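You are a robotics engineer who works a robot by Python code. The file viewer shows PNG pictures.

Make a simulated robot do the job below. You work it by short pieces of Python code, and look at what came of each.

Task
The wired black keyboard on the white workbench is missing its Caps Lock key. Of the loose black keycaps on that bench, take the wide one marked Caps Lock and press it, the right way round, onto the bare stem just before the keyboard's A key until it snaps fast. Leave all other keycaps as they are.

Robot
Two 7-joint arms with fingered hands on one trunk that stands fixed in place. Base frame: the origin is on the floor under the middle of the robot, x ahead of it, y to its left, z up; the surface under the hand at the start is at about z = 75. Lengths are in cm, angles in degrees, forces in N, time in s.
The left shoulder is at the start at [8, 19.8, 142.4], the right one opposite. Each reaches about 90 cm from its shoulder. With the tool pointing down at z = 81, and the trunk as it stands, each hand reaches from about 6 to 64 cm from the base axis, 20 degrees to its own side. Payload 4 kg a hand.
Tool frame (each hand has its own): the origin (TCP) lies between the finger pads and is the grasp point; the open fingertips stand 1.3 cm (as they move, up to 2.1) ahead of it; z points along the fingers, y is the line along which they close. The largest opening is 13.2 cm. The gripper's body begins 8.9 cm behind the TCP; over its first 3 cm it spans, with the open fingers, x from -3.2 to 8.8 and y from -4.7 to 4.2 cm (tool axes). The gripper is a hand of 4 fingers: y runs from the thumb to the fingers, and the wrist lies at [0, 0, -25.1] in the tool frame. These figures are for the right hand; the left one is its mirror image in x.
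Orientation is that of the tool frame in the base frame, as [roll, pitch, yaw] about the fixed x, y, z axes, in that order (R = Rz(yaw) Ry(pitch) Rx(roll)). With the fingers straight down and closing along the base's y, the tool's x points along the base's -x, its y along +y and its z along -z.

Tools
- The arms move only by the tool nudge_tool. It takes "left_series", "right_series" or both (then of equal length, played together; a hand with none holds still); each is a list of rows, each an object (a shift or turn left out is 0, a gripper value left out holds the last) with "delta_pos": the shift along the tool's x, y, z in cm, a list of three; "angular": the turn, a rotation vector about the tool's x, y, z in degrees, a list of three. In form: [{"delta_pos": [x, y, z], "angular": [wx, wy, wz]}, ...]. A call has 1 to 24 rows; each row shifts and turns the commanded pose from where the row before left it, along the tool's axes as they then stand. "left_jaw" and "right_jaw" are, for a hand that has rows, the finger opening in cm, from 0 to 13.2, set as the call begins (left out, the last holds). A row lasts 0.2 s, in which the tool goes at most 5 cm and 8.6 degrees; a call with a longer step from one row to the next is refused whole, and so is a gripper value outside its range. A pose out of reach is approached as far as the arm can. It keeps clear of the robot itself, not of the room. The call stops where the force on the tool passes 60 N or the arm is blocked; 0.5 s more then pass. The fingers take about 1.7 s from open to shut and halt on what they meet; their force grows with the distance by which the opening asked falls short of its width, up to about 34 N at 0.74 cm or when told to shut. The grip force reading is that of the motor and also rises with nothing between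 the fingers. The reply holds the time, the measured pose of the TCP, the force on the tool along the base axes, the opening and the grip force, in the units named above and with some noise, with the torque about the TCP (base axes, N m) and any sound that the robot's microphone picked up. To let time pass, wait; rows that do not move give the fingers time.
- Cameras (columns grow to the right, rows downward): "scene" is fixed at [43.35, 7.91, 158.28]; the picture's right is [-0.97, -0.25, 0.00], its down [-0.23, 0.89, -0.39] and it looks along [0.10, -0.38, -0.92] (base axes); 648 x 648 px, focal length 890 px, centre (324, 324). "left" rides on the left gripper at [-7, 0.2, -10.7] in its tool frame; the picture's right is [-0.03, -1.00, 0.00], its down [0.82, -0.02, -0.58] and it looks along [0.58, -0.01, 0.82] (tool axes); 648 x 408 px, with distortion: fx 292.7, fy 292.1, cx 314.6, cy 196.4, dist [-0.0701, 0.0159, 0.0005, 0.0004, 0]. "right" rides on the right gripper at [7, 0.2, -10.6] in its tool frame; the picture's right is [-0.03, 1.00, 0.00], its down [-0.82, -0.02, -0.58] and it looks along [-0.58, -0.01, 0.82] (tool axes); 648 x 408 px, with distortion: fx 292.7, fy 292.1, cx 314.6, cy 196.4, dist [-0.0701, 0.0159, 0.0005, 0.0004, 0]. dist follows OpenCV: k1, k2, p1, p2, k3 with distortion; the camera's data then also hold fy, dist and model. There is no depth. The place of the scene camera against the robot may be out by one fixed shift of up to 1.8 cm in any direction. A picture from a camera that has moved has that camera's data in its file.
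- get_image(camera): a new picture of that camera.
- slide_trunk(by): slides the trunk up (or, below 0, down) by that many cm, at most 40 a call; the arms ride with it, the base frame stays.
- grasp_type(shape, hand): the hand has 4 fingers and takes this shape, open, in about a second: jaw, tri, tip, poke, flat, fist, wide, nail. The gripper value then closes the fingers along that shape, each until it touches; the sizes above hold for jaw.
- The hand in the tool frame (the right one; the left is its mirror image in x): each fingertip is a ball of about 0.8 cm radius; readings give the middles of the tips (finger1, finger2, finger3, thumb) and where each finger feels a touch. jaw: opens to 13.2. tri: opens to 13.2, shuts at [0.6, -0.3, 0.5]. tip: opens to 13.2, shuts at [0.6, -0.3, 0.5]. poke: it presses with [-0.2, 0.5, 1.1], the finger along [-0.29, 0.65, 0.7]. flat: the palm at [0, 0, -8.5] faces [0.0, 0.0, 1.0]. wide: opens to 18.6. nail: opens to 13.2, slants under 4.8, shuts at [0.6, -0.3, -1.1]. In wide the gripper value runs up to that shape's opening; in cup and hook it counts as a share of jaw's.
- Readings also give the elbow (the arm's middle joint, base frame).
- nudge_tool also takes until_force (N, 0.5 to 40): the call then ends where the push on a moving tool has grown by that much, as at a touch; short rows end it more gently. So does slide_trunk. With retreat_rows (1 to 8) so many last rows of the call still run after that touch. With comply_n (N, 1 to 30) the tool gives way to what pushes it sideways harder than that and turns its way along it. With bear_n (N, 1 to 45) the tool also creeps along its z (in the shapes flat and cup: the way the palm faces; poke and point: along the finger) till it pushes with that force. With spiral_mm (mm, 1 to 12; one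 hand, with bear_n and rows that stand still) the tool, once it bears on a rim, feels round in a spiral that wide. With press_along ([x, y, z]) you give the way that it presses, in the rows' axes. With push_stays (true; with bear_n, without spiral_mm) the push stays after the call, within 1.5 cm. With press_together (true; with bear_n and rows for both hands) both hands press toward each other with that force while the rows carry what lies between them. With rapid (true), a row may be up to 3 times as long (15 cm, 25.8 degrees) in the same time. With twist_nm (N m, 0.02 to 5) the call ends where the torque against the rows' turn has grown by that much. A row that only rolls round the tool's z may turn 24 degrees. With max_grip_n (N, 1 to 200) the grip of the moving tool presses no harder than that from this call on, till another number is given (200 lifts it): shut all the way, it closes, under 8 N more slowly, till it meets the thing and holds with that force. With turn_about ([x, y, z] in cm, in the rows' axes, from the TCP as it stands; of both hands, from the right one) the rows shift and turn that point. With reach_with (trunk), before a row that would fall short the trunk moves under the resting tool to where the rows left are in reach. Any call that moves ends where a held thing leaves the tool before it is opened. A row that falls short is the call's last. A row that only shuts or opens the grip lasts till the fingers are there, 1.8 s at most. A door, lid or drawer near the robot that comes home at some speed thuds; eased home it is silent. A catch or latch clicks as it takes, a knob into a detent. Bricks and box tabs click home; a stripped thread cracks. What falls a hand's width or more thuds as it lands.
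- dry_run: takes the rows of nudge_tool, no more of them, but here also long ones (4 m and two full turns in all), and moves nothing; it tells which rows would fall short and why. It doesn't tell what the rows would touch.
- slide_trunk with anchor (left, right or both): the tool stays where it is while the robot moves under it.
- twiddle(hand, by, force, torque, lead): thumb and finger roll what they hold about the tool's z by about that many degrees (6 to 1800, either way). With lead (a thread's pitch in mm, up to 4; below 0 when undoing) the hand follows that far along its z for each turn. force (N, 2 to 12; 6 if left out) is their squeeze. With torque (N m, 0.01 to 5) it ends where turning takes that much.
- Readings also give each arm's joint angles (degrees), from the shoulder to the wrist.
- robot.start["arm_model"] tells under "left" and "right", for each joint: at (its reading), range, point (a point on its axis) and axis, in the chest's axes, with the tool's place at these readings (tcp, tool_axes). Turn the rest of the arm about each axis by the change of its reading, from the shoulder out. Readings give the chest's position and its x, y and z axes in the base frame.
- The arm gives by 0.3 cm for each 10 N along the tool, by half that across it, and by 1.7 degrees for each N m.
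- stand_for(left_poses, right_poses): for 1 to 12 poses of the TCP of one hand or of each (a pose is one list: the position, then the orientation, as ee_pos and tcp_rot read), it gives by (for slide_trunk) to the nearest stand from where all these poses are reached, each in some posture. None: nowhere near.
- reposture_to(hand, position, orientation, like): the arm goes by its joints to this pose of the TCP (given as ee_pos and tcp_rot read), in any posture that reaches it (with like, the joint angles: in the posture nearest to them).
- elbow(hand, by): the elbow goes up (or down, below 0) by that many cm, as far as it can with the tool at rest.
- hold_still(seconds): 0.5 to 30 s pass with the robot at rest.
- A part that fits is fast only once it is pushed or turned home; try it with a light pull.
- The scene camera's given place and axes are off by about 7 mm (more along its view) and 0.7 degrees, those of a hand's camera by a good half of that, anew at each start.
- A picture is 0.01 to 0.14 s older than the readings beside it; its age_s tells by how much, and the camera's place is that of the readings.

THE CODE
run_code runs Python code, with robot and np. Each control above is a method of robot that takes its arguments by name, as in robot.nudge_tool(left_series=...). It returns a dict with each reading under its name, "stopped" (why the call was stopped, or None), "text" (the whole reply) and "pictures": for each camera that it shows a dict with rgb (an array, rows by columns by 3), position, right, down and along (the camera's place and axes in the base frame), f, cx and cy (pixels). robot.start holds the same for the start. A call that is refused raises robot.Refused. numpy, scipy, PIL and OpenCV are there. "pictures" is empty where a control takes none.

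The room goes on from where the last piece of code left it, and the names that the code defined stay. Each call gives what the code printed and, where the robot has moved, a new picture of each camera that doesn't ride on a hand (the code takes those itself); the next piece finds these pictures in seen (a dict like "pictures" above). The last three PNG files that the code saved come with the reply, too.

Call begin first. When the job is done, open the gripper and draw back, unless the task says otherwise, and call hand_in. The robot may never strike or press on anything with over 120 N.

Request:
begin()

```text
The code runs in /workdir/runs/start0.
t: 0.0
left_ee_pos: [31.75, 2.76, 93.29]
left_tcp_rot: [180.0, -0.1, -179.9]
left_contact_force: [-0.5, -1.1, -0.1]
left_moment: [-0.01, 0.0, 0.03]
left_opening: 13.2
left_grip_force: 0.0
left_shape: jaw
left_fingertips: [[-1.76, 7.41, 0.52], [1.87, 7.38, 0.44], [1.77, -7.4, 0.49], [-1.83, -7.42, 0.54]]
left_joint angles: [-35.8, -34.6, 51.4, 89.1, 130.1, 134.3, -104.1]
left_elbow: [6.99, 20.56, 113.31]
right_ee_pos: [35.21, -29.59, 96.84]
right_tcp_rot: [179.9, 0.0, -180.0]
right_contact_force: [-0.4, 0.3, -0.2]
right_moment: [0.01, 0.01, 0.02]
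right_opening: 13.17
right_grip_force: 0.1
right_shape: jaw
right_fingertips: [[1.84, 7.41, 0.48], [-1.79, 7.4, 0.49], [-1.82, -7.4, 0.45], [1.77, -7.47, 0.48]]
right_joint angles: [20.0, -41.1, 63.4, 86.6, 126.1, 140.0, 16.0]
right_elbow: [6.95, -19.68, 115.64]
trunk travel left (down, up): [-83.3, 0.7]
chest position: [0.19, -0.06, 142.52]
chest axes: [[1.0, 0.0002, -0.0008], [-0.0002, 1.0, 0.0004], [0.0008, -0.0004, 1.0]]
at 0 s; pictures: scene
```

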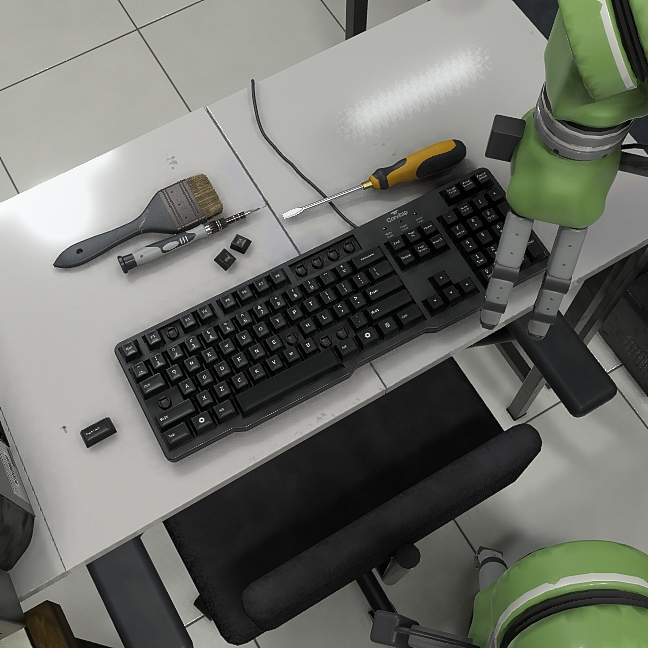

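```python
from PIL import Image
import cv2
print(robot.start.keys())
p=robot.start['pictures']['scene']
print({k:v for k,v in p.items() if k!='rgb'})
im=Image.fromarray(p['rgb'])
im.crop((60,320,260,480)).resize((1200,960),Image.LANCZOS).save('a.png')
for c in ['left','right']:
    r=robot.get_image(camera=c)
    q=r['pictures'][c]
    print({k:v for k,v in q.items() if k!='rgb'})
    Image.fromarray(q['rgb']).save(c+'.png')
print(robot.start['arm_model'])
```

```text
dict_keys(['stopped', 'text', 't', 'left_ee_pos', 'left_tcp_rot', 'left_contact_force', 'left_moment', 'left_opening', 'left_grip_force', 'left_shape', 'left_fingertips', 'left_joint angles', 'left_elbow', 'right_ee_pos', 'right_tcp_rot', 'right_contact_force', 'right_moment', 'right_opening', 'right_grip_force', 'right_shape', 'right_fingertips', 'right_joint angles', 'right_elbow', 'trunk travel left (down, up)', 'chest position', 'chest axes', 'pictures', 'arm_model'])
{'position': array([ 43.35,   7.91, 158.28]), 'right': array([-0.9678, -0.2516,  0.    ]), 'down': array([-0.2319,  0.8921, -0.3877]), 'along': array([ 0.0975, -0.3752, -0.9218]), 'f': 890.2, 'cx': 324.0, 'cy': 324.0, 'age_s': 0.07}
{'position': array([ 38.45,   2.87, 103.78]), 'right': array([ 0.0272, -0.9997, -0.    ]), 'down': array([-0.8158, -0.0222,  0.5779]), 'along': array([-0.5778, -0.0157, -0.8161]), 'f': 292.7, 'cx': 314.6, 'cy': 196.4, 'fy': 292.1, 'dist': array([-0.0701,  0.0159,  0.0005,  0.0004,  0.    ]), 'model': 'radial', 'age_s': 0.032}
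{'position': array([ 28.1 , -29.43, 107.38]), 'right': array([0.0246, 0.9997, 0.0027]), 'down': array([ 0.8166, -0.0216,  0.5767]), 'along': array([ 0.5766, -0.0119, -0.817 ]), 'f': 292.7, 'cx': 314.6, 'cy': 196.4, 'fy': 292.1, 'dist': array([-0.0701,  0.0159,  0.0005,  0.0004,  0.    ]), 'model': 'radial', 'age_s': 0.02}
{'left': {'at': [-35.84, -34.59, 51.41, 89.06, 130.09, 134.33, -104.06], 'range': [[-107.0, 107.0], [-66.0, 124.0], [-26.0, 95.0], [2.0, 147.0], [-164.0, 164.0], [-164.0, 164.0], [-172.0, 172.0]], 'point': [[7.87, 19.81, 10.02], [7.88, 19.81, 0.01], [0.16, 25.38, -13.82], [6.91, 20.51, -28.85], [15.33, 14.44, -29.63], [31.5, 2.76, -23.93], [31.51, 2.75, -30.93]], 'axis': [[-0.0008, 0.0004, 1.0], [-0.5855, -0.8107, -0.0002], [-0.5855, -0.8107, -0.0002], [-0.5855, -0.8107, -0.0002], [-0.7795, 0.563, -0.2746], [-0.2109, 0.8401, 0.4997], [-0.0008, 0.0003, 1.0]], 'slides': [False, False, False, False, False, False, False], 'tcp': [31.52, 2.75, -49.07], 'tool_axes': [[-1.0, -0.0002, -0.0007], [-0.0002, 1.0, -0.0003], [0.0008, -0.0003, -1.0]]}, 'right': {'at': [20.02, -41.06, 63.36, 86.6, 126.07, 139.96, 16.05], 'range': [[-107.0, 107.0], [-66.0, 124.0], [-26.0, 95.0], [2.0, 147.0], [-164.0, 164.0], [-164.0, 164.0], [-172.0, 172.0]], 'point': [[7.87, -19.69, 10.03], [7.88, -19.7, 0.03], [-2.47, -15.93, -12.64], [6.66, -19.25, -26.81], [16.43, -22.82, -27.04], [34.87, -29.53, -20.3], [34.88, -29.54, -27.3]], 'axis': [[0.0008, -0.0004, -1.0], [-0.3424, -0.9396, 0.0001], [-0.3424, -0.9396, 0.0001], [-0.3424, -0.9396, 0.0001], [0.8886, -0.3238, 0.3248], [0.8326, 0.2392, -0.4995], [0.0009, -0.0004, -1.0]], 'slides': [False, False, False, False, False, False, False], 'tcp': [34.89, -29.55, -45.44], 'tool_axes': [[-1.0, -0.0001, -0.0009], [-0.0001, 1.0, -0.0004], [0.0009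, -0.0004, -1.0]]}}
at 0 s; pictures: a.png, left.png, right.png
```

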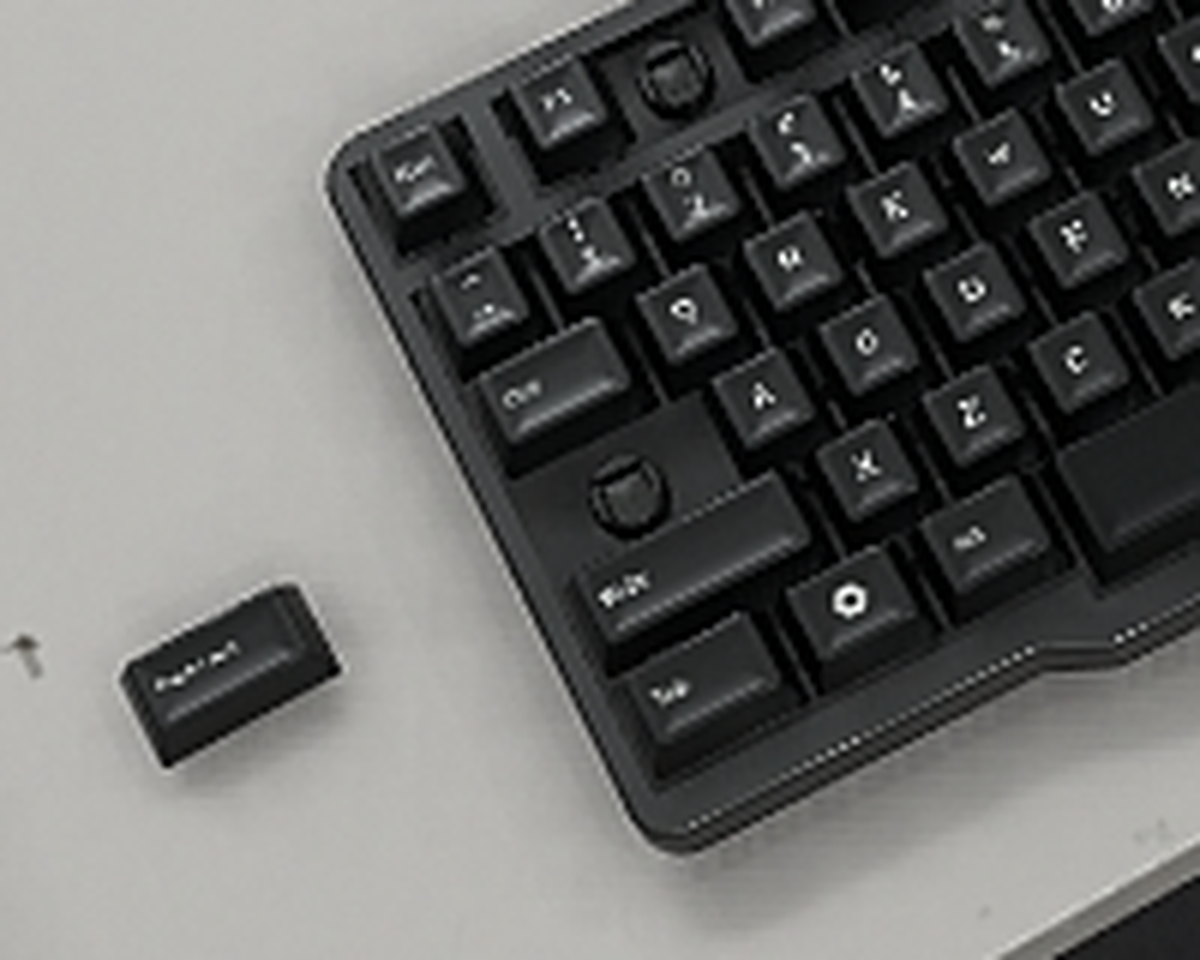

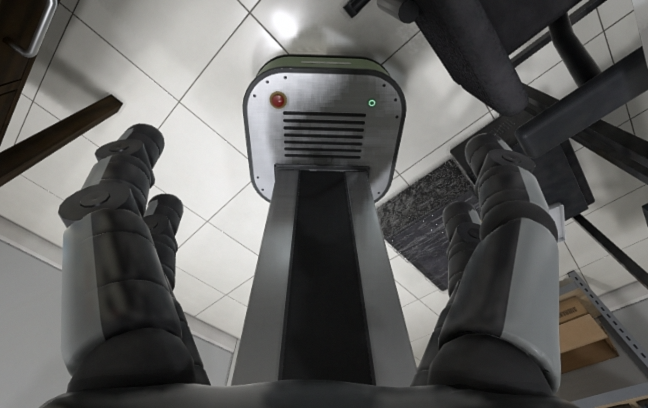

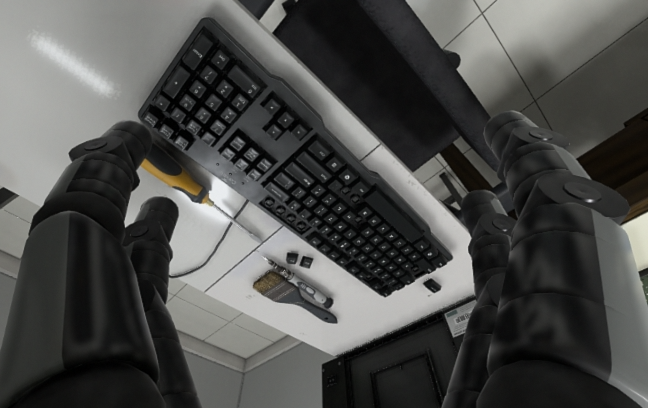

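```python
from scipy.spatial.transform import Rotation as Rot
np.set_printoptions(precision=2,suppress=True,linewidth=160)
def ray(p,u,v):
    if 'dist' in p:
        K=np.array([[p['f'],0,p['cx']],[0,p['fy'],p['cy']],[0,0,1]])
        x,y=cv2.undistortPoints(np.array([[[u,v]]],float),K,np.array(p['dist']))[0,0]
    else:
        x,y=(u-p['cx'])/p['f'],(v-p['cy'])/p['f']
    d=np.array(p['along'])+x*np.array(p['right'])+y*np.array(p['down'])
    return d/np.linalg.norm(d)
def onz(p,u,v,z):
    d=ray(p,u,v);o=np.array(p['position']);return o+d*(z-o[2])/d[2]
def proj(p,X):
    X=np.atleast_2d(np.array(X,float))-np.array(p['position'])
    M=np.array([p['right'],p['down'],p['along']])
    c=X@M.T
    if 'dist' in p:
        K=np.array([[p['f'],0,p['cx']],[0,p['fy'],p['cy']],[0,0,1]])
        return cv2.projectPoints(c,np.zeros(3),np.zeros(3),K,np.array(p['dist']))[0][:,0]
    return np.c_[p['cx']+p['f']*c[:,0]/c[:,2],p['cy']+p['f']*c[:,1]/c[:,2]]
def tri(obs):
    A=np.zeros((3,3));b=np.zeros(3)
    for p,u,v in obs:
        d=ray(p,u,v);M=np.eye(3)-np.outer(d,d);A+=M;b+=M@np.array(p['position'])
    X=np.linalg.solve(A,b)
    return X,[np.round(proj(p,X)[0]-[u,v],1) for p,u,v in obs]
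S0=robot.start['pictures']['scene']
R0=robot.get_image(camera='right')['pictures']['right']
print('cap',tri([(S0,98,431),(R0,432,285)]))
print('cap2',tri([(S0,241,243),(R0,292,257)]))
print('cap3',tri([(S0,225,259),(R0,307,262)]))
for n,uv,z in [('cap',(98,431),76),('stem',(165,403),77),('kb bl',(172,461),76.5),('kb tl',(114,348),76.5),('kb tr',(486,168),76.5),('tab',(66,570),75),('tab',(0,410),75),('tab',(648,240),75),('chair',(245,600),85),('chair',(540,440),85)]:
    print(n,onz(S0,*uv,z))
Image.fromarray(R0['rgb']).resize((1296,816),Image.LANCZOS).save('a.png')
for yaw in [180,150,127,217,240,270,90]:
    print(yaw,robot.stand_for(right_poses=[[70.3,-9.5,76,180,0,yaw],[64.5,-13.4,78,180,0,yaw],[70.3,-9.5,86,180,0,yaw]])['text'])
```

```text
cap (array([70.5 , -9.69, 75.06]), [array([-0.2, -0.6]), array([ 0.3, -0.3])])
cap2 (array([ 63.35, -33.59,  74.08]), [array([-0.4, -3.4]), array([ 1.9, -1.4])])
cap3 (array([ 64.39, -31.21,  74.29]), [array([-0.5, -3.2]), array([ 1.7, -1.3])])
cap [70.14 -9.43 76.  ]
stem [ 64.58 -13.43  77.  ]
kb bl [62.27 -8.33 76.5 ]
kb tl [ 71.38 -17.69  76.5 ]
kb tr [ 39.71 -47.38  76.5 ]
tab [68.76  3.4  75.  ]
tab [80.45 -9.23 75.  ]
tab [ 21.44 -43.92  75.  ]
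chair [51.19  2.55 85.  ]
chair [ 30.72 -16.21  85.  ]
180 by: None
150 by: None
127 by: None
217 by: None
240 by: None
270 by: None
90 by: None
at 0 s; pictures: scene, a.png
```

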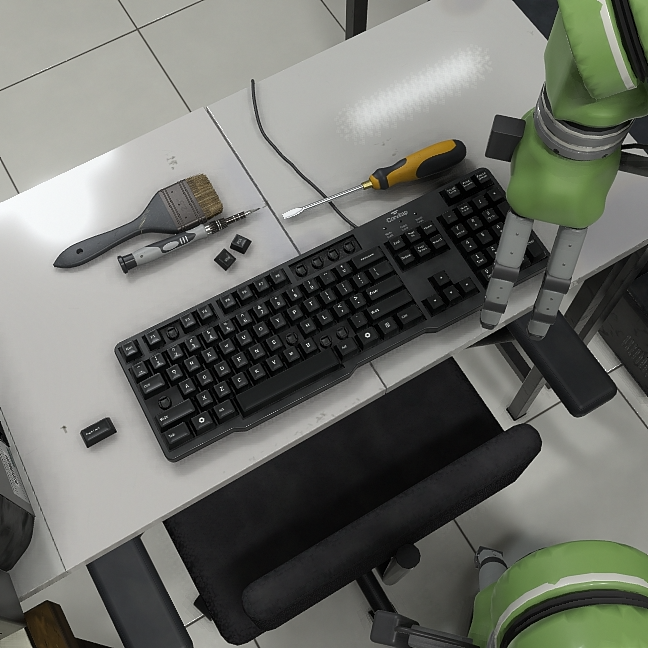

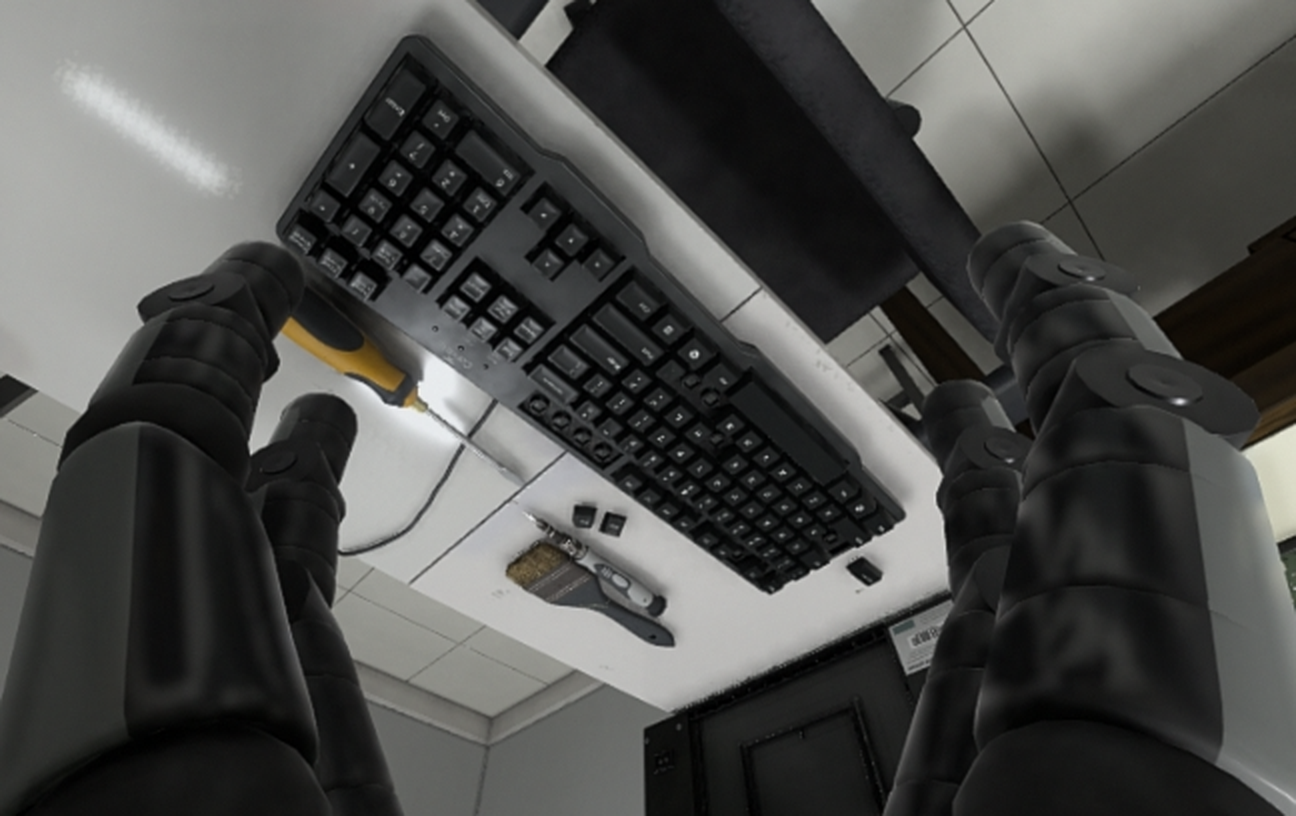

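```python
AM=robot.start['arm_model']
def fk(hand,q):
    m=AM[hand];R=np.eye(3);t=np.zeros(3);pts=[]
    for i in range(7):
        a=np.array(m['axis'][i]);p=np.array(m['point'][i])
        pts.append(R@p+t)
        Ri=Rot.from_rotvec(a/np.linalg.norm(a)*np.radians(q[i]-m['at'][i])).as_matrix()
        t=t+R@(p-Ri@p);R=R@Ri
    return R@np.array(m['tcp'])+t,R@np.array(m['tool_axes']).T,np.array(pts)
def rpy(R): return Rot.from_matrix(R).as_euler('xyz',degrees=True)
def Rm(e): return Rot.from_euler('xyz',e,degrees=True).as_matrix()
for P in [[70.3,-9.5,76],[64.5,-13.4,78],[67,-9.5,76],[62,-13,78]]:
    for h in ['right_poses','left_poses']:
        print(P,h,[robot.stand_for(**{h:[P+[180,0,yaw]]})['text'].split('\n')[0] for yaw in [180,127,217,37,-53]])
def lean(yaw,ang,dirdeg):
    d=np.array([np.cos(np.radians(dirdeg)),np.sin(np.radians(dirdeg)),0])
    ax=np.cross([0,0,-1],d)
    return Rot.from_rotvec(ax*np.radians(ang)).as_matrix()@Rm([180,0,yaw])
for ang in [3,5,8,10,15,20,30]:
    print(ang,[robot.stand_for(right_poses=[[70.3,-9.5,76]+list(rpy(lean(yaw,ang,10)))])['text'].split('\n')[0] for yaw in [180,127,217,37,-53]])
```

```text
[70.3, -9.5, 76] right_poses ['by: None', 'by: None', 'by: None', 'by: None', 'by: None']
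[70.3, -9.5, 76] left_poses ['by: None', 'by: None', 'by: None', 'by: None', 'by: None']
[64.5, -13.4, 78] right_poses ['by: -40.0', 'by: -40.0', 'by: -40.0', 'by: -40.0', 'by: -40.0']
[64.5, -13.4, 78] left_poses ['by: None', 'by: None', 'by: None', 'by: None', 'by: None']
[67, -9.5, 76] right_poses ['by: -40.0', 'by: -40.0', 'by: -40.0', 'by: -40.0', 'by: -40.0']
[67, -9.5, 76] left_poses ['by: None', 'by: None', 'by: None', 'by: None', 'by: None']
[62, -13, 78] right_poses ['by: -40.0', 'by: -40.0', 'by: -40.0', 'by: -40.0', 'by: -40.0']
[62, -13, 78] left_poses ['by: None', 'by: None', 'by: None', 'by: None', 'by: None']
3 ['by: None', 'by: None', 'by: None', 'by: None', 'by: None']
5 ['by: -40.0', 'by: -40.0', 'by: -40.0', 'by: -40.0', 'by: -40.0']
8 ['by: -40.0', 'by: -40.0', 'by: -40.0', 'by: -40.0', 'by: -40.0']
10 ['by: -40.0', 'by: -40.0', 'by: -40.0', 'by: -40.0', 'by: -40.0']
15 ['by: -40.0', 'by: -40.0', 'by: -40.0', 'by: -40.0', 'by: -40.0']
20 ['by: -40.0', 'by: -40.0', 'by: -40.0', 'by: -40.0', 'by: -40.0']
30 ['by: -40.0', 'by: -40.0', 'by: -40.0', 'by: -40.0', 'by: -40.0']
at 0 s; pictures: scene
```

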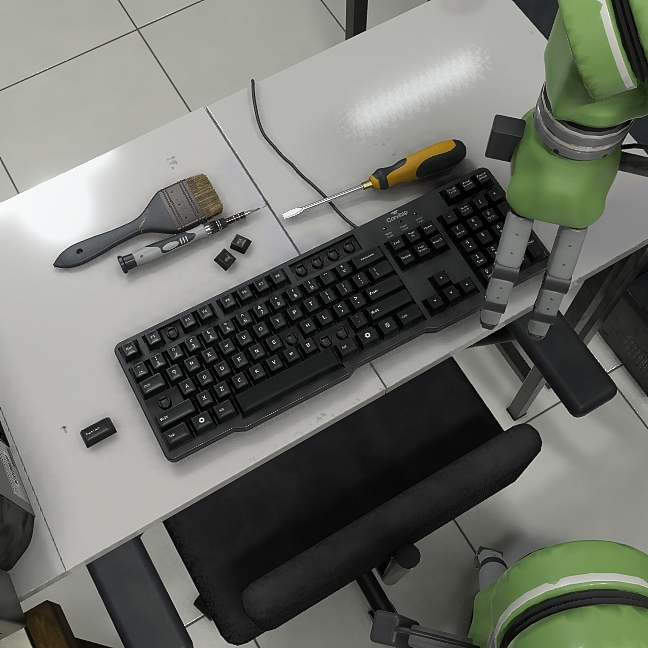

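```python
def gam(rgb,g=0.55): return (255*(rgb/255.)**g).astype(np.uint8)
def show(p,name,box=None,s=2,g=0.6,marks=None):
    im=Image.fromarray(gam(p['rgb'],g))
    if box is None: box=(0,0,im.width,im.height)
    box=tuple(int(b) for b in box)
    im=im.crop(box);im=im.resize((int(im.width*s),int(im.height*s)),Image.BICUBIC)
    a=np.array(im)
    if marks is not None:
        for u,v in marks:
            c=(int(round((u+.5-box[0])*s)),int(round((v+.5-box[1])*s)))
            cv2.drawMarker(a,c,(255,0,0),cv2.MARKER_CROSS,9,1)
    Image.fromarray(a).save(name)
L0=robot.get_image(camera='left')['pictures']['left']
show(L0,'a.png');show(R0,'b.png');show(S0,'c.png',s=1.6)
```

```text
at 0 s; pictures: a.png, b.png, c.png
```

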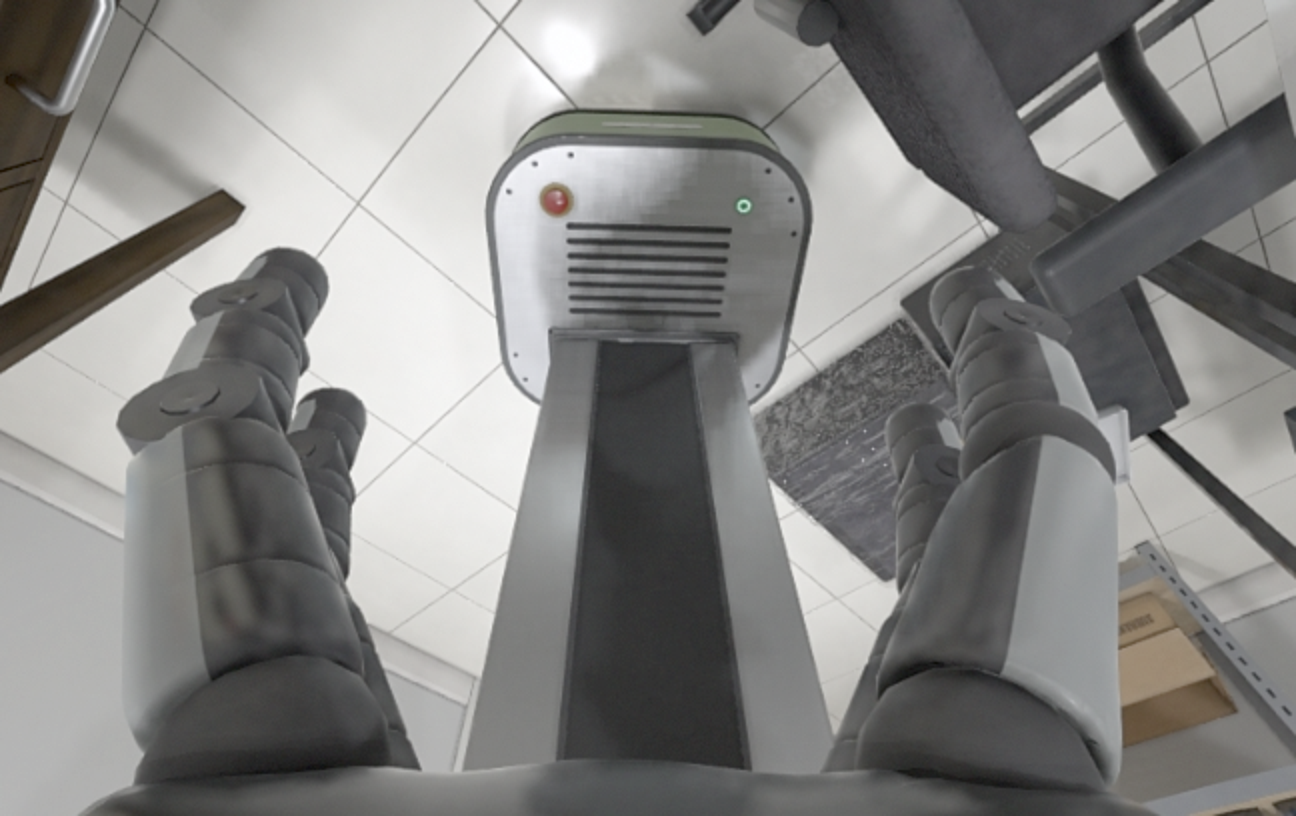

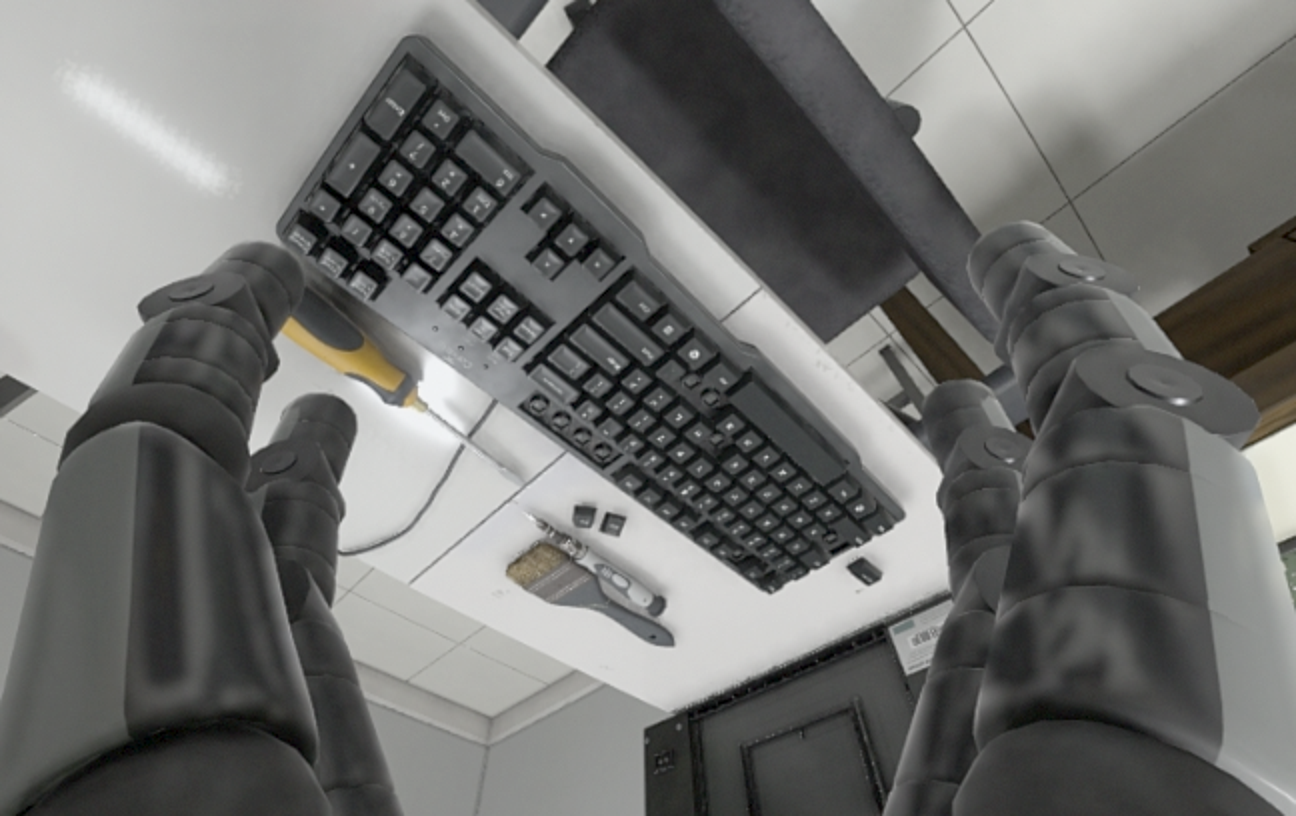

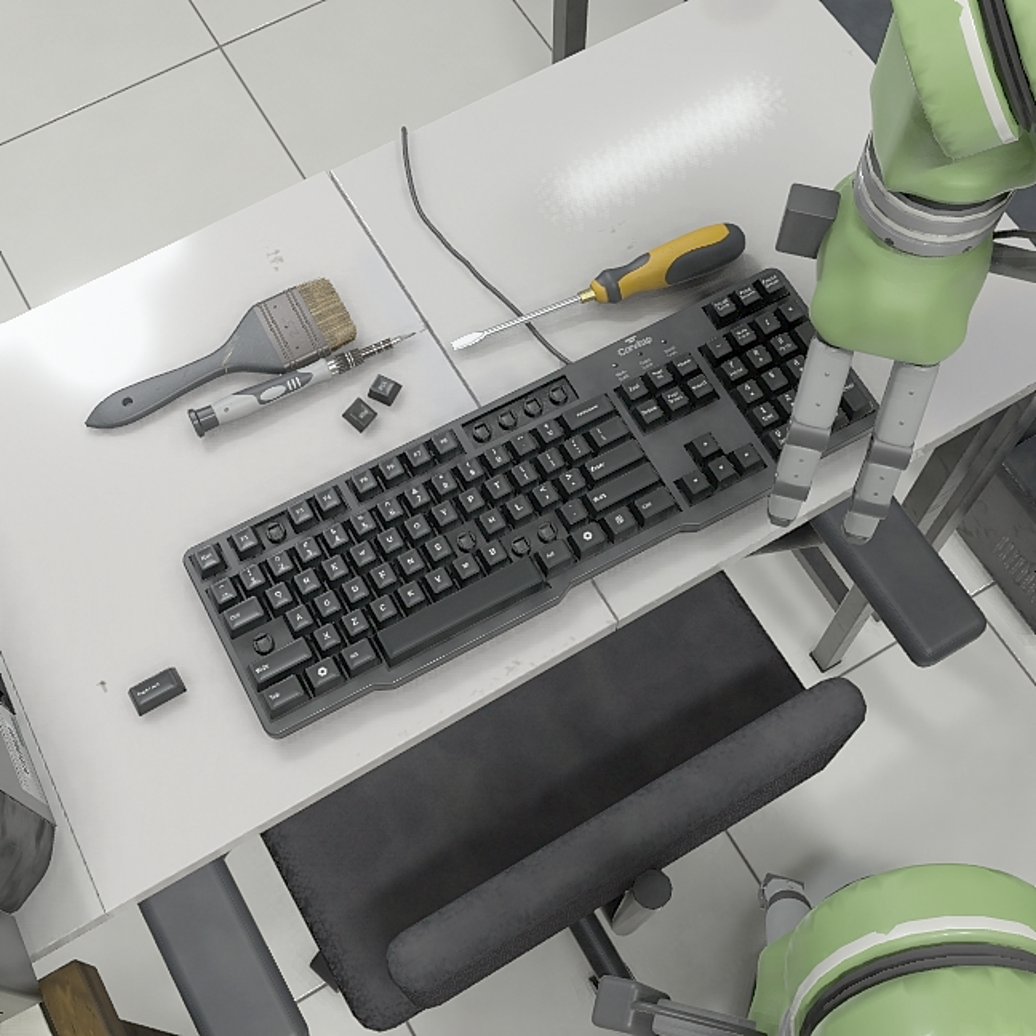

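```python
print('chair end',tri([(S0,535,437),(L0,517,106)]))
print('knob',tri([(S0,406,556),(L0,408,10),(R0,452,58)]))
print('arm',tri([(S0,612,392),(L0,530,155)]))
for uv in [(345,356),(400,332),(470,298),(323,362)]:
    print('case',onz(R0,*uv,75))
from scipy.optimize import least_squares
def ik(hand,P,R,chestz,q0,w=0.002):
    m=AM[hand];lo,hi=np.array(m['range']).T
    c=np.array([0.19,-0.06,chestz])
    def f(q):
        p,r,_=fk(hand,q)
        return np.r_[p+c-P,20*Rot.from_matrix(r@R.T).as_rotvec(),w*(q-q0)]
    s=least_squares(f,np.clip(q0,lo+2.1,hi-2.1),bounds=(lo+2,hi-2))
    return s.x,np.linalg.norm(s.fun[:6]),fk(hand,s.x)[2]+c
qr=np.array(robot.start['right_joint angles'])
for cz in [125,120,115,110,105,102.5]:
  for ang in [0,5,10,15,20]:
    q,e,pts=ik('right',np.array([70.3,-9.5,76]),lean(127+90,ang,10),cz,qr)
    q2,e2,pts2=ik('right',np.array([64.5,-13.4,78]),lean(127+90,ang,10),cz,qr)
    print(cz,ang,np.round(q),round(e,2),pts[3],'|',round(e2,2),pts2[3])
```

```text
chair end (array([ 28.76, -21.05,  70.8 ]), [array([0.5, 0.3]), array([ 0.3, -0.4])])
knob (array([37.35, -8.6 , 59.52]), [array([ 9.8, -2.2]), array([-5.7, -0.3]), array([-2.6,  6.7])])
arm (array([ 20.53, -29.52,  66.28]), [array([2.2, 1.7]), array([ 1.6, -1.5])])
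case [ 95.75 -24.07  75.  ]
case [ 85.95 -13.02  75.  ]
case [74.91 -1.54 75.  ]
case [ 98.5  -29.11  75.  ]
125 0 [ -9.  69. -12.  19. 155.  85.  38.] 1.8 [ 39.28 -14.6  112.65] | 0.0 [ 34.04 -16.83 105.4 ]
125 5 [ -9.  68. -12.  19. 157.  82.  39.] 0.49 [ 39.17 -14.64 112.37] | 0.0 [ 31.8  -17.14 103.49]
125 10 [ -9.  50.   5.  28. 155.  88.  37.] 0.01 [ 36.45 -15.1  107.69] | 0.0 [ 29.66 -17.44 101.91]
125 15 [ -9.  39.  14.  35. 155.  87.  37.] 0.0 [ 33.89 -15.53 104.78] | 0.0 [ 27.58 -17.72 100.55]
125 20 [ -9.  31.  20.  40. 156.  84.  38.] 0.0 [ 31.66 -15.91 102.74] | 0.0 [ 25.55 -17.99  99.35]
120 0 [ -9.  73. -12.  19. 152.  94.  34.] 0.73 [ 40.12 -14.47 110.1 ] | 0.0 [ 34.01 -16.83 101.42]
120 5 [ -9.  57.   4.  27. 150.  99.  32.] 0.01 [ 38.19 -14.8  105.9 ] | 0.0 [ 31.98 -17.12  99.67]
120 10 [ -9.  44.  15.  34. 149. 100.  31.] 0.01 [ 35.72 -15.22 102.56] | 0.0 [ 30.   -17.4   98.13]
120 15 [ -9.  36.  22.  40. 150.  98.  32.] 0.0 [ 33.56 -15.59 100.27] | 0.0 [ 28.03 -17.67  96.76]
120 20 [ -9.  28.  26.  45. 152.  94.  34.] 0.0 [ 31.53 -15.93  98.43] | 0.0 [ 26.07 -17.93  95.51]
115 0 [ -9.  71.  -5.  22. 146. 106.  29.] 0.03 [ 40.32 -14.43 106.01] | 0.0 [ 34.37 -16.79  98.13]
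115 5 [ -9.  53.  13.  31. 144. 112.  26.] 0.01 [ 37.81 -14.86 101.19] | 0.0 [ 32.52 -17.06  96.4 ]
115 10 [ -9.  43.  21.  37. 144. 111.  26.] 0.0 [ 35.75 -15.21  98.53] | 0.0 [ 30.68 -17.33  94.83]
115 15 [ -9.  35.  27.  42. 146. 108.  28.] 0.0 [ 33.8  -15.55  96.43] | 0.0 [ 28.84 -17.59  93.39]
115 20 [ -9.  28.  31.  47. 148. 104.  30.] 0.0 [ 31.91 -15.87  94.64] | 0.0 [ 26.98 -17.84  92.05]
110 0 [ -9.  65.   6.  26. 139. 120.  22.] 0.01 [ 39.97 -14.49 101.03] | 0.0 [ 34.91 -16.73  95.57]
110 5 [ -9.  52.  18.  33. 138. 122.  21.] 0.01 [ 38.01 -14.83  97.59] | 0.0 [ 33.23 -16.98  93.76]
110 10 [ -9.  43.  26.  38. 139. 120.  21.] 0.0 [ 36.18 -15.14  95.15] | 0.0 [ 31.56 -17.23  92.07]
110 15 [ -9.  36.  31.  43. 141. 117.  23.] 0.0 [ 34.4  -15.45  93.11] | 0.0 [ 29.87 -17.48  90.49]
110 20 [ -9.  29.  35.  48. 143. 113.  25.] 0.0 [ 32.64 -15.75  91.31] | 0.0 [ 28.15 -17.72  89.02]
105 0 [ -9.  66.  10.  27. 133. 129.  16.] 0.01 [ 40.15 -14.46  97.77] | 0.0 [ 35.39 -16.68  93.86]
105 5 [ -9.  54.  22.  33. 133. 130.  15.] 0.0 [ 38.47 -14.75  94.7 ] | 0.0 [ 33.9  -16.91  91.85]
105 10 [ -9.  46.  29.  38. 134. 129.  16.] 0.0 [ 36.84 -15.04  92.33] | 0.0 [ 32.43 -17.14  89.95]
105 15 [ -9.  38.  34.  43. 136. 126.  18.] 0.0 [ 35.22 -15.32  90.27] | 0.0 [ 30.95 -17.37  88.16]
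105 20 [ -9.  32.  38.  48. 139. 121.  21.] 0.0 [ 33.59 -15.6   88.42] | 0.0 [ 29.42 -17.59  86.5 ]
102.5 0 [ -9.  67.  12.  26. 131. 133.  13.] 0.01 [ 40.32 -14.44  96.49] | 0.0 [ 35.57 -16.65  93.31]
102.5 5 [ -9.  56.  23.  32. 130. 134.  12.] 0.0 [ 38.75 -14.71  93.48] | 0.0 [ 34.16 -16.88  91.19]
102.5 10 [ -9.  47.  30.  37. 131. 133.  14.] 0.0 [ 37.21 -14.98  91.12] | 0.0 [ 32.81 -17.1   89.15]
102.5 15 [ -9.  40.  36.  42. 133. 130.  16.] 0.0 [ 35.67 -15.24  89.04] | 0.0 [ 31.45 -17.31  87.24]
102.5 20 [ -9.  33.  40.  47. 136. 126.  18.] 0.0 [ 34.12 -15.51  87.14] | 0.0 [ 30.04 -17.53  85.45]
at 0 s; pictures: none, as the robot has not moved
```

```python
ST=dict(robot.start)
def upd(r):
    global ST
    for k,v in r.items():
        if k!='pictures': ST[k]=v
    return r
def pose(h): return np.array(ST[h+'_ee_pos'],float),Rm(ST[h+'_tcp_rot'])
def rows_to(h,P,R=None,step=3.0,astep=6.0,start=None,nmin=1):
    p0,R0_=pose(h) if start is None else start
    if R is None: R=R0_
    P=np.array(P,float)
    w=Rot.from_matrix(R0_.T@R).as_rotvec()
    n=max(nmin,int(np.ceil(np.linalg.norm(P-p0)/step)),int(np.ceil(np.degrees(np.linalg.norm(w))/astep)))
    rows=[];Rk=R0_
    for k in range(n):
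        rows.append({'delta_pos':[float(x) for x in Rk.T@(P-p0)/n],'angular':[float(x) for x in np.degrees(w)/n]})
        Rk=Rk@Rot.from_rotvec(w/n).as_matrix()
    return rows
def brief(h,r=None):
    print(h,'pos',ST[h+'_ee_pos'],'rot',ST[h+'_tcp_rot'],'F',ST[h+'_contact_force'],'open',ST[h+'_opening'],'grip',ST[h+'_grip_force'],'q',ST[h+'_joint angles'],'stop',ST['stopped'])
def move(h,P,R=None,step=3.0,astep=6.0,quiet=False,**kw):
    rows=rows_to(h,P,R,step,astep)
    for i in range(0,len(rows),24):
        r=upd(robot.nudge_tool(**{h+'_series':rows[i:i+24]},**kw))
        if r['stopped']: print(r['text']);break
    if not quiet: brief(h)
    return r
def pic(c):
    r=robot.get_image(camera=c);upd(r);q=r['pictures'][c]
    q['tcp']={h:pose(h) for h in ['left','right']}
    return q
print('leg',onz(L0,115,102,0),'handle',onz(L0,35,45,60),onz(L0,35,45,75))
print(robot.dry_run(left_series=rows_to('left',[42,16,116],lean(180,35,-10)))['text'])
print(robot.dry_run(right_series=rows_to('right',[48,-25,118],lean(200,25,0)))['text'])
```

```text
leg [ 5.3  74.84  0.  ] handle [32.61 42.16 60.  ] [34.61 28.7  75.  ]
every row is in reach
left fingertips at the last pose, as now bent (base frame): [[43.8, 23.3, 115.9], [40.9, 23.2, 113.8], [40.4, 8.5, 115.3], [43.3, 8.6, 117.4]]
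every row is in reach
right fingertips at the last pose, as now bent (base frame): [[44.1, -18.6, 115.8], [47.2, -17.4, 117.2], [51.8, -31.3, 119.4], [48.7, -32.5, 118.0]]
at 0 s; pictures: scene
```

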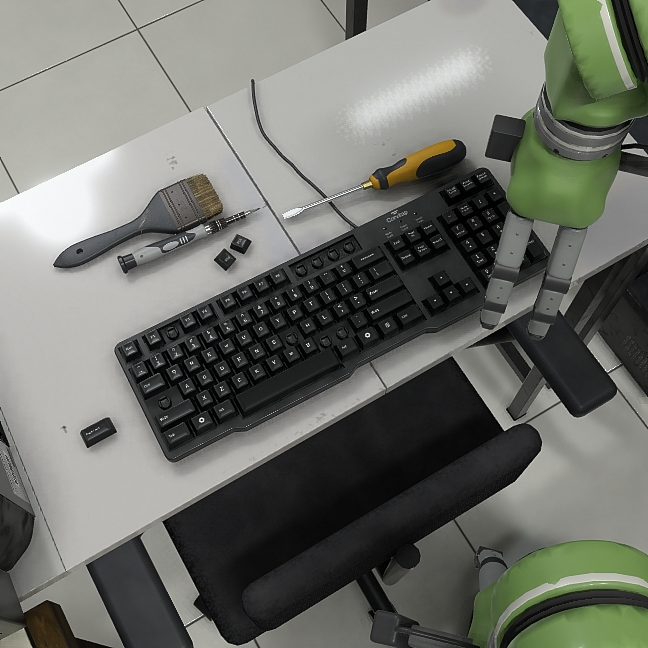

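```python
move('left',[42,16,116],lean(180,35,-10))
move('right',[48,-25,118],lean(200,25,0))
L1=pic('left');R1=pic('right')
show(L1,'a.png');show(R1,'b.png')
print(ST['chest position'],ST['left_elbow'],ST['right_elbow'])
```

```text
left pos [42.11, 15.95, 116.09] rot [-173.0, 34.4, -178.0] F [-0.5, 0.3, 0.2] open 13.2 grip 0.0 q [-3.5, -47.4, 67.1, 118.1, 137.7, 128.9, -130.8] stop None
right pos [47.83, -24.84, 118.27] rot [-170.8, 23.2, -158.3] F [-0.4, 0.4, -0.6] open 13.17 grip 0.2 q [9.7, -32.9, 85.0, 86.0, 122.6, 149.6, 1.5] stop None
[0.22, -0.03, 142.52] [4.83, 19.81, 116.25] [14.12, -20.84, 120.67]
at 6 s; pictures: scene, a.png, b.png
```

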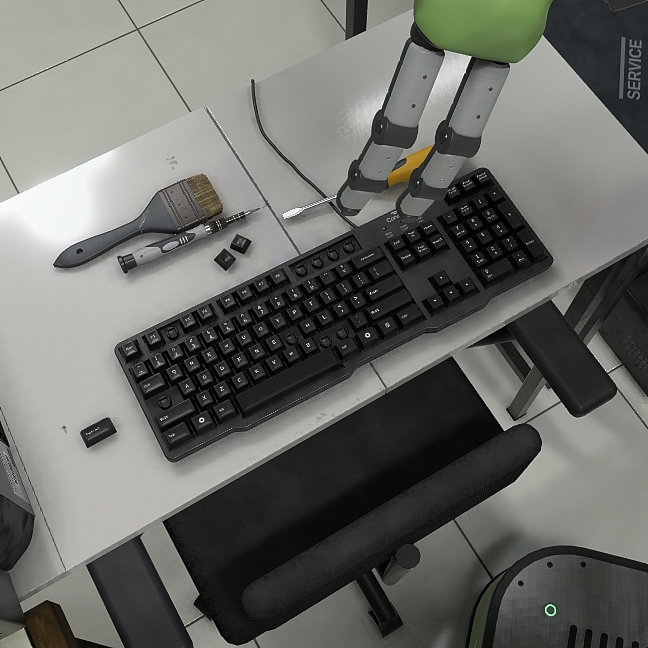

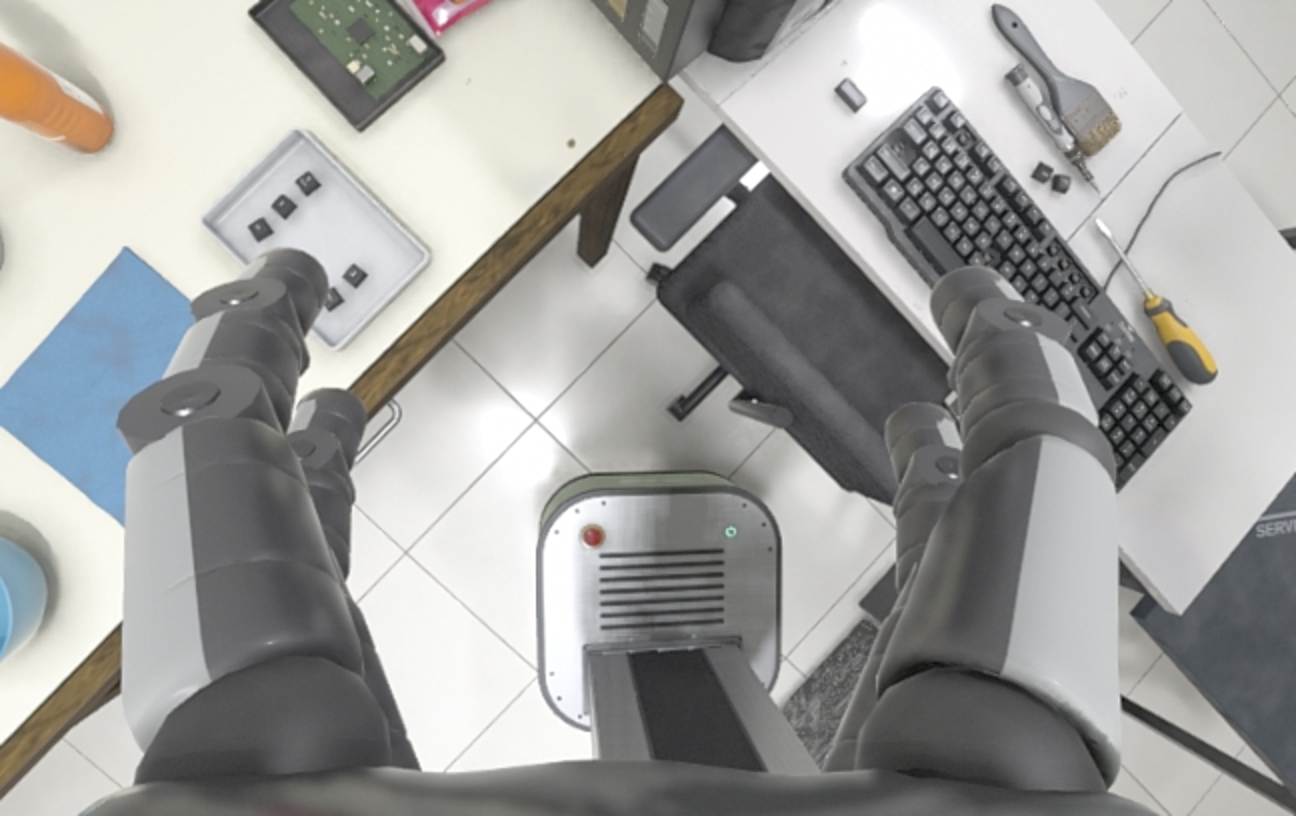

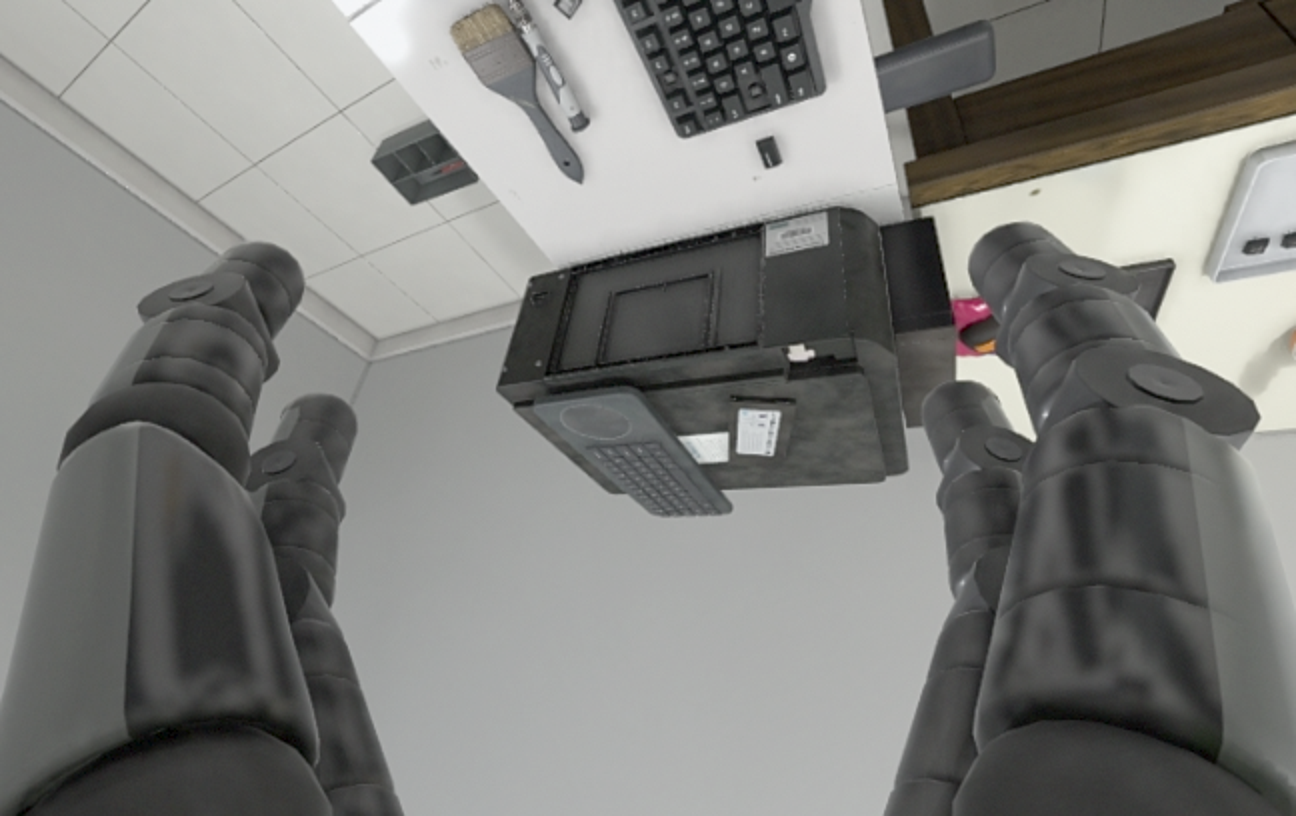

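```python
print('table2 corner',tri([(L1,334,41),(R1,455,103)]))
print('case top',onz(R1,392,175,93),onz(R1,250,193,93), 'case bottom',onz(R1,415,104,75),onz(R1,266,138,75))
r=upd(robot.slide_trunk(by=-28,until_force=10));print(r['text'])
r=upd(robot.grasp_type(shape='nail',hand='right'));print(r['text'])
R2=pic('right');show(R2,'a.png')
```

```text
table2 corner (array([70.77,  6.82, 73.19]), [array([-0.2,  1.2]), array([-0.7,  1. ])])
case top [75.53 -5.43 93.  ] [ 95.79 -29.31  93.  ] case bottom [72.89 -1.46 75.  ] [ 97.58 -29.51  75.  ]
t: 24.0
left_ee_pos: [42.18, 15.99, 88.05]
left_tcp_rot: [-173.0, 34.4, -178.0]
left_contact_force: [0.8, 0.6, 0.4]
left_moment: [0.01, 0.02, 0.03]
left_opening: 13.2
left_grip_force: 0.1
left_shape: jaw
left_fingertips: [[-1.76, 7.41, 0.52], [1.87, 7.38, 0.44], [1.77, -7.4, 0.49], [-1.83, -7.42, 0.54]]
left_joint angles: [-3.5, -45.8, 64.5, 119.4, 137.4, 129.5, -131.1]
left_elbow: [4.88, 20.24, 88.38]
right_ee_pos: [47.77, -24.82, 90.19]
right_tcp_rot: [-170.8, 23.2, -158.3]
right_contact_force: [0.7, 0.9, -0.4]
right_moment: [0.0, -0.02, 0.0]
right_opening: 13.17
right_grip_force: 0.1
right_shape: jaw
right_fingertips: [[1.84, 7.41, 0.48], [-1.79, 7.4, 0.49], [-1.82, -7.4, 0.45], [1.77, -7.47, 0.48]]
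right_joint angles: [9.7, -31.9, 82.5, 87.7, 122.2, 150.1, 1.1]
right_elbow: [14.23, -20.77, 92.4]
trunk travel left (down, up): [-55.3, 28.7]
chest position: [0.13, -0.02, 114.81]
chest axes: [[1.0, 0.0, -0.0009], [0.0, 1.0, 0.0001], [0.0009, -0.0001, 1.0]]
t: 24.9
left_ee_pos: [42.19, 15.99, 88.04]
left_tcp_rot: [-173.0, 34.4, -178.0]
left_contact_force: [0.5, -1.3, -0.6]
left_moment: [-0.01, 0.0, 0.01]
left_opening: 13.2
left_grip_force: 0.1
left_shape: jaw
left_fingertips: [[-1.76, 7.41, 0.52], [1.87, 7.38, 0.44], [1.77, -7.4, 0.49], [-1.83, -7.42, 0.54]]
left_joint angles: [-3.5, -45.8, 64.5, 119.4, 137.4, 129.5, -131.1]
left_elbow: [4.88, 20.24, 88.38]
right_ee_pos: [47.77, -24.82, 90.19]
right_tcp_rot: [-170.8, 23.2, -158.3]
right_contact_force: [0.2, 0.4, -0.5]
right_moment: [0.02, -0.03, -0.03]
right_opening: 13.17
right_grip_force: 0.0
right_shape: nail
right_fingertips: [[1.84, 7.41, 0.48], [-1.79, 7.4, 0.49], [-1.82, -7.4, 0.45], [1.77, -7.47, 0.48]]
right_joint angles: [9.7, -31.9, 82.5, 87.7, 122.2, 150.1, 1.1]
right_elbow: [14.23, -20.77, 92.4]
trunk travel left (down, up): [-55.8, 28.2]
chest position: [0.13, -0.02, 114.81]
chest axes: [[1.0, 0.0, -0.001], [0.0, 1.0, 0.0001], [0.001, -0.0001, 1.0]]
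at 25 s; pictures: scene, a.png
```

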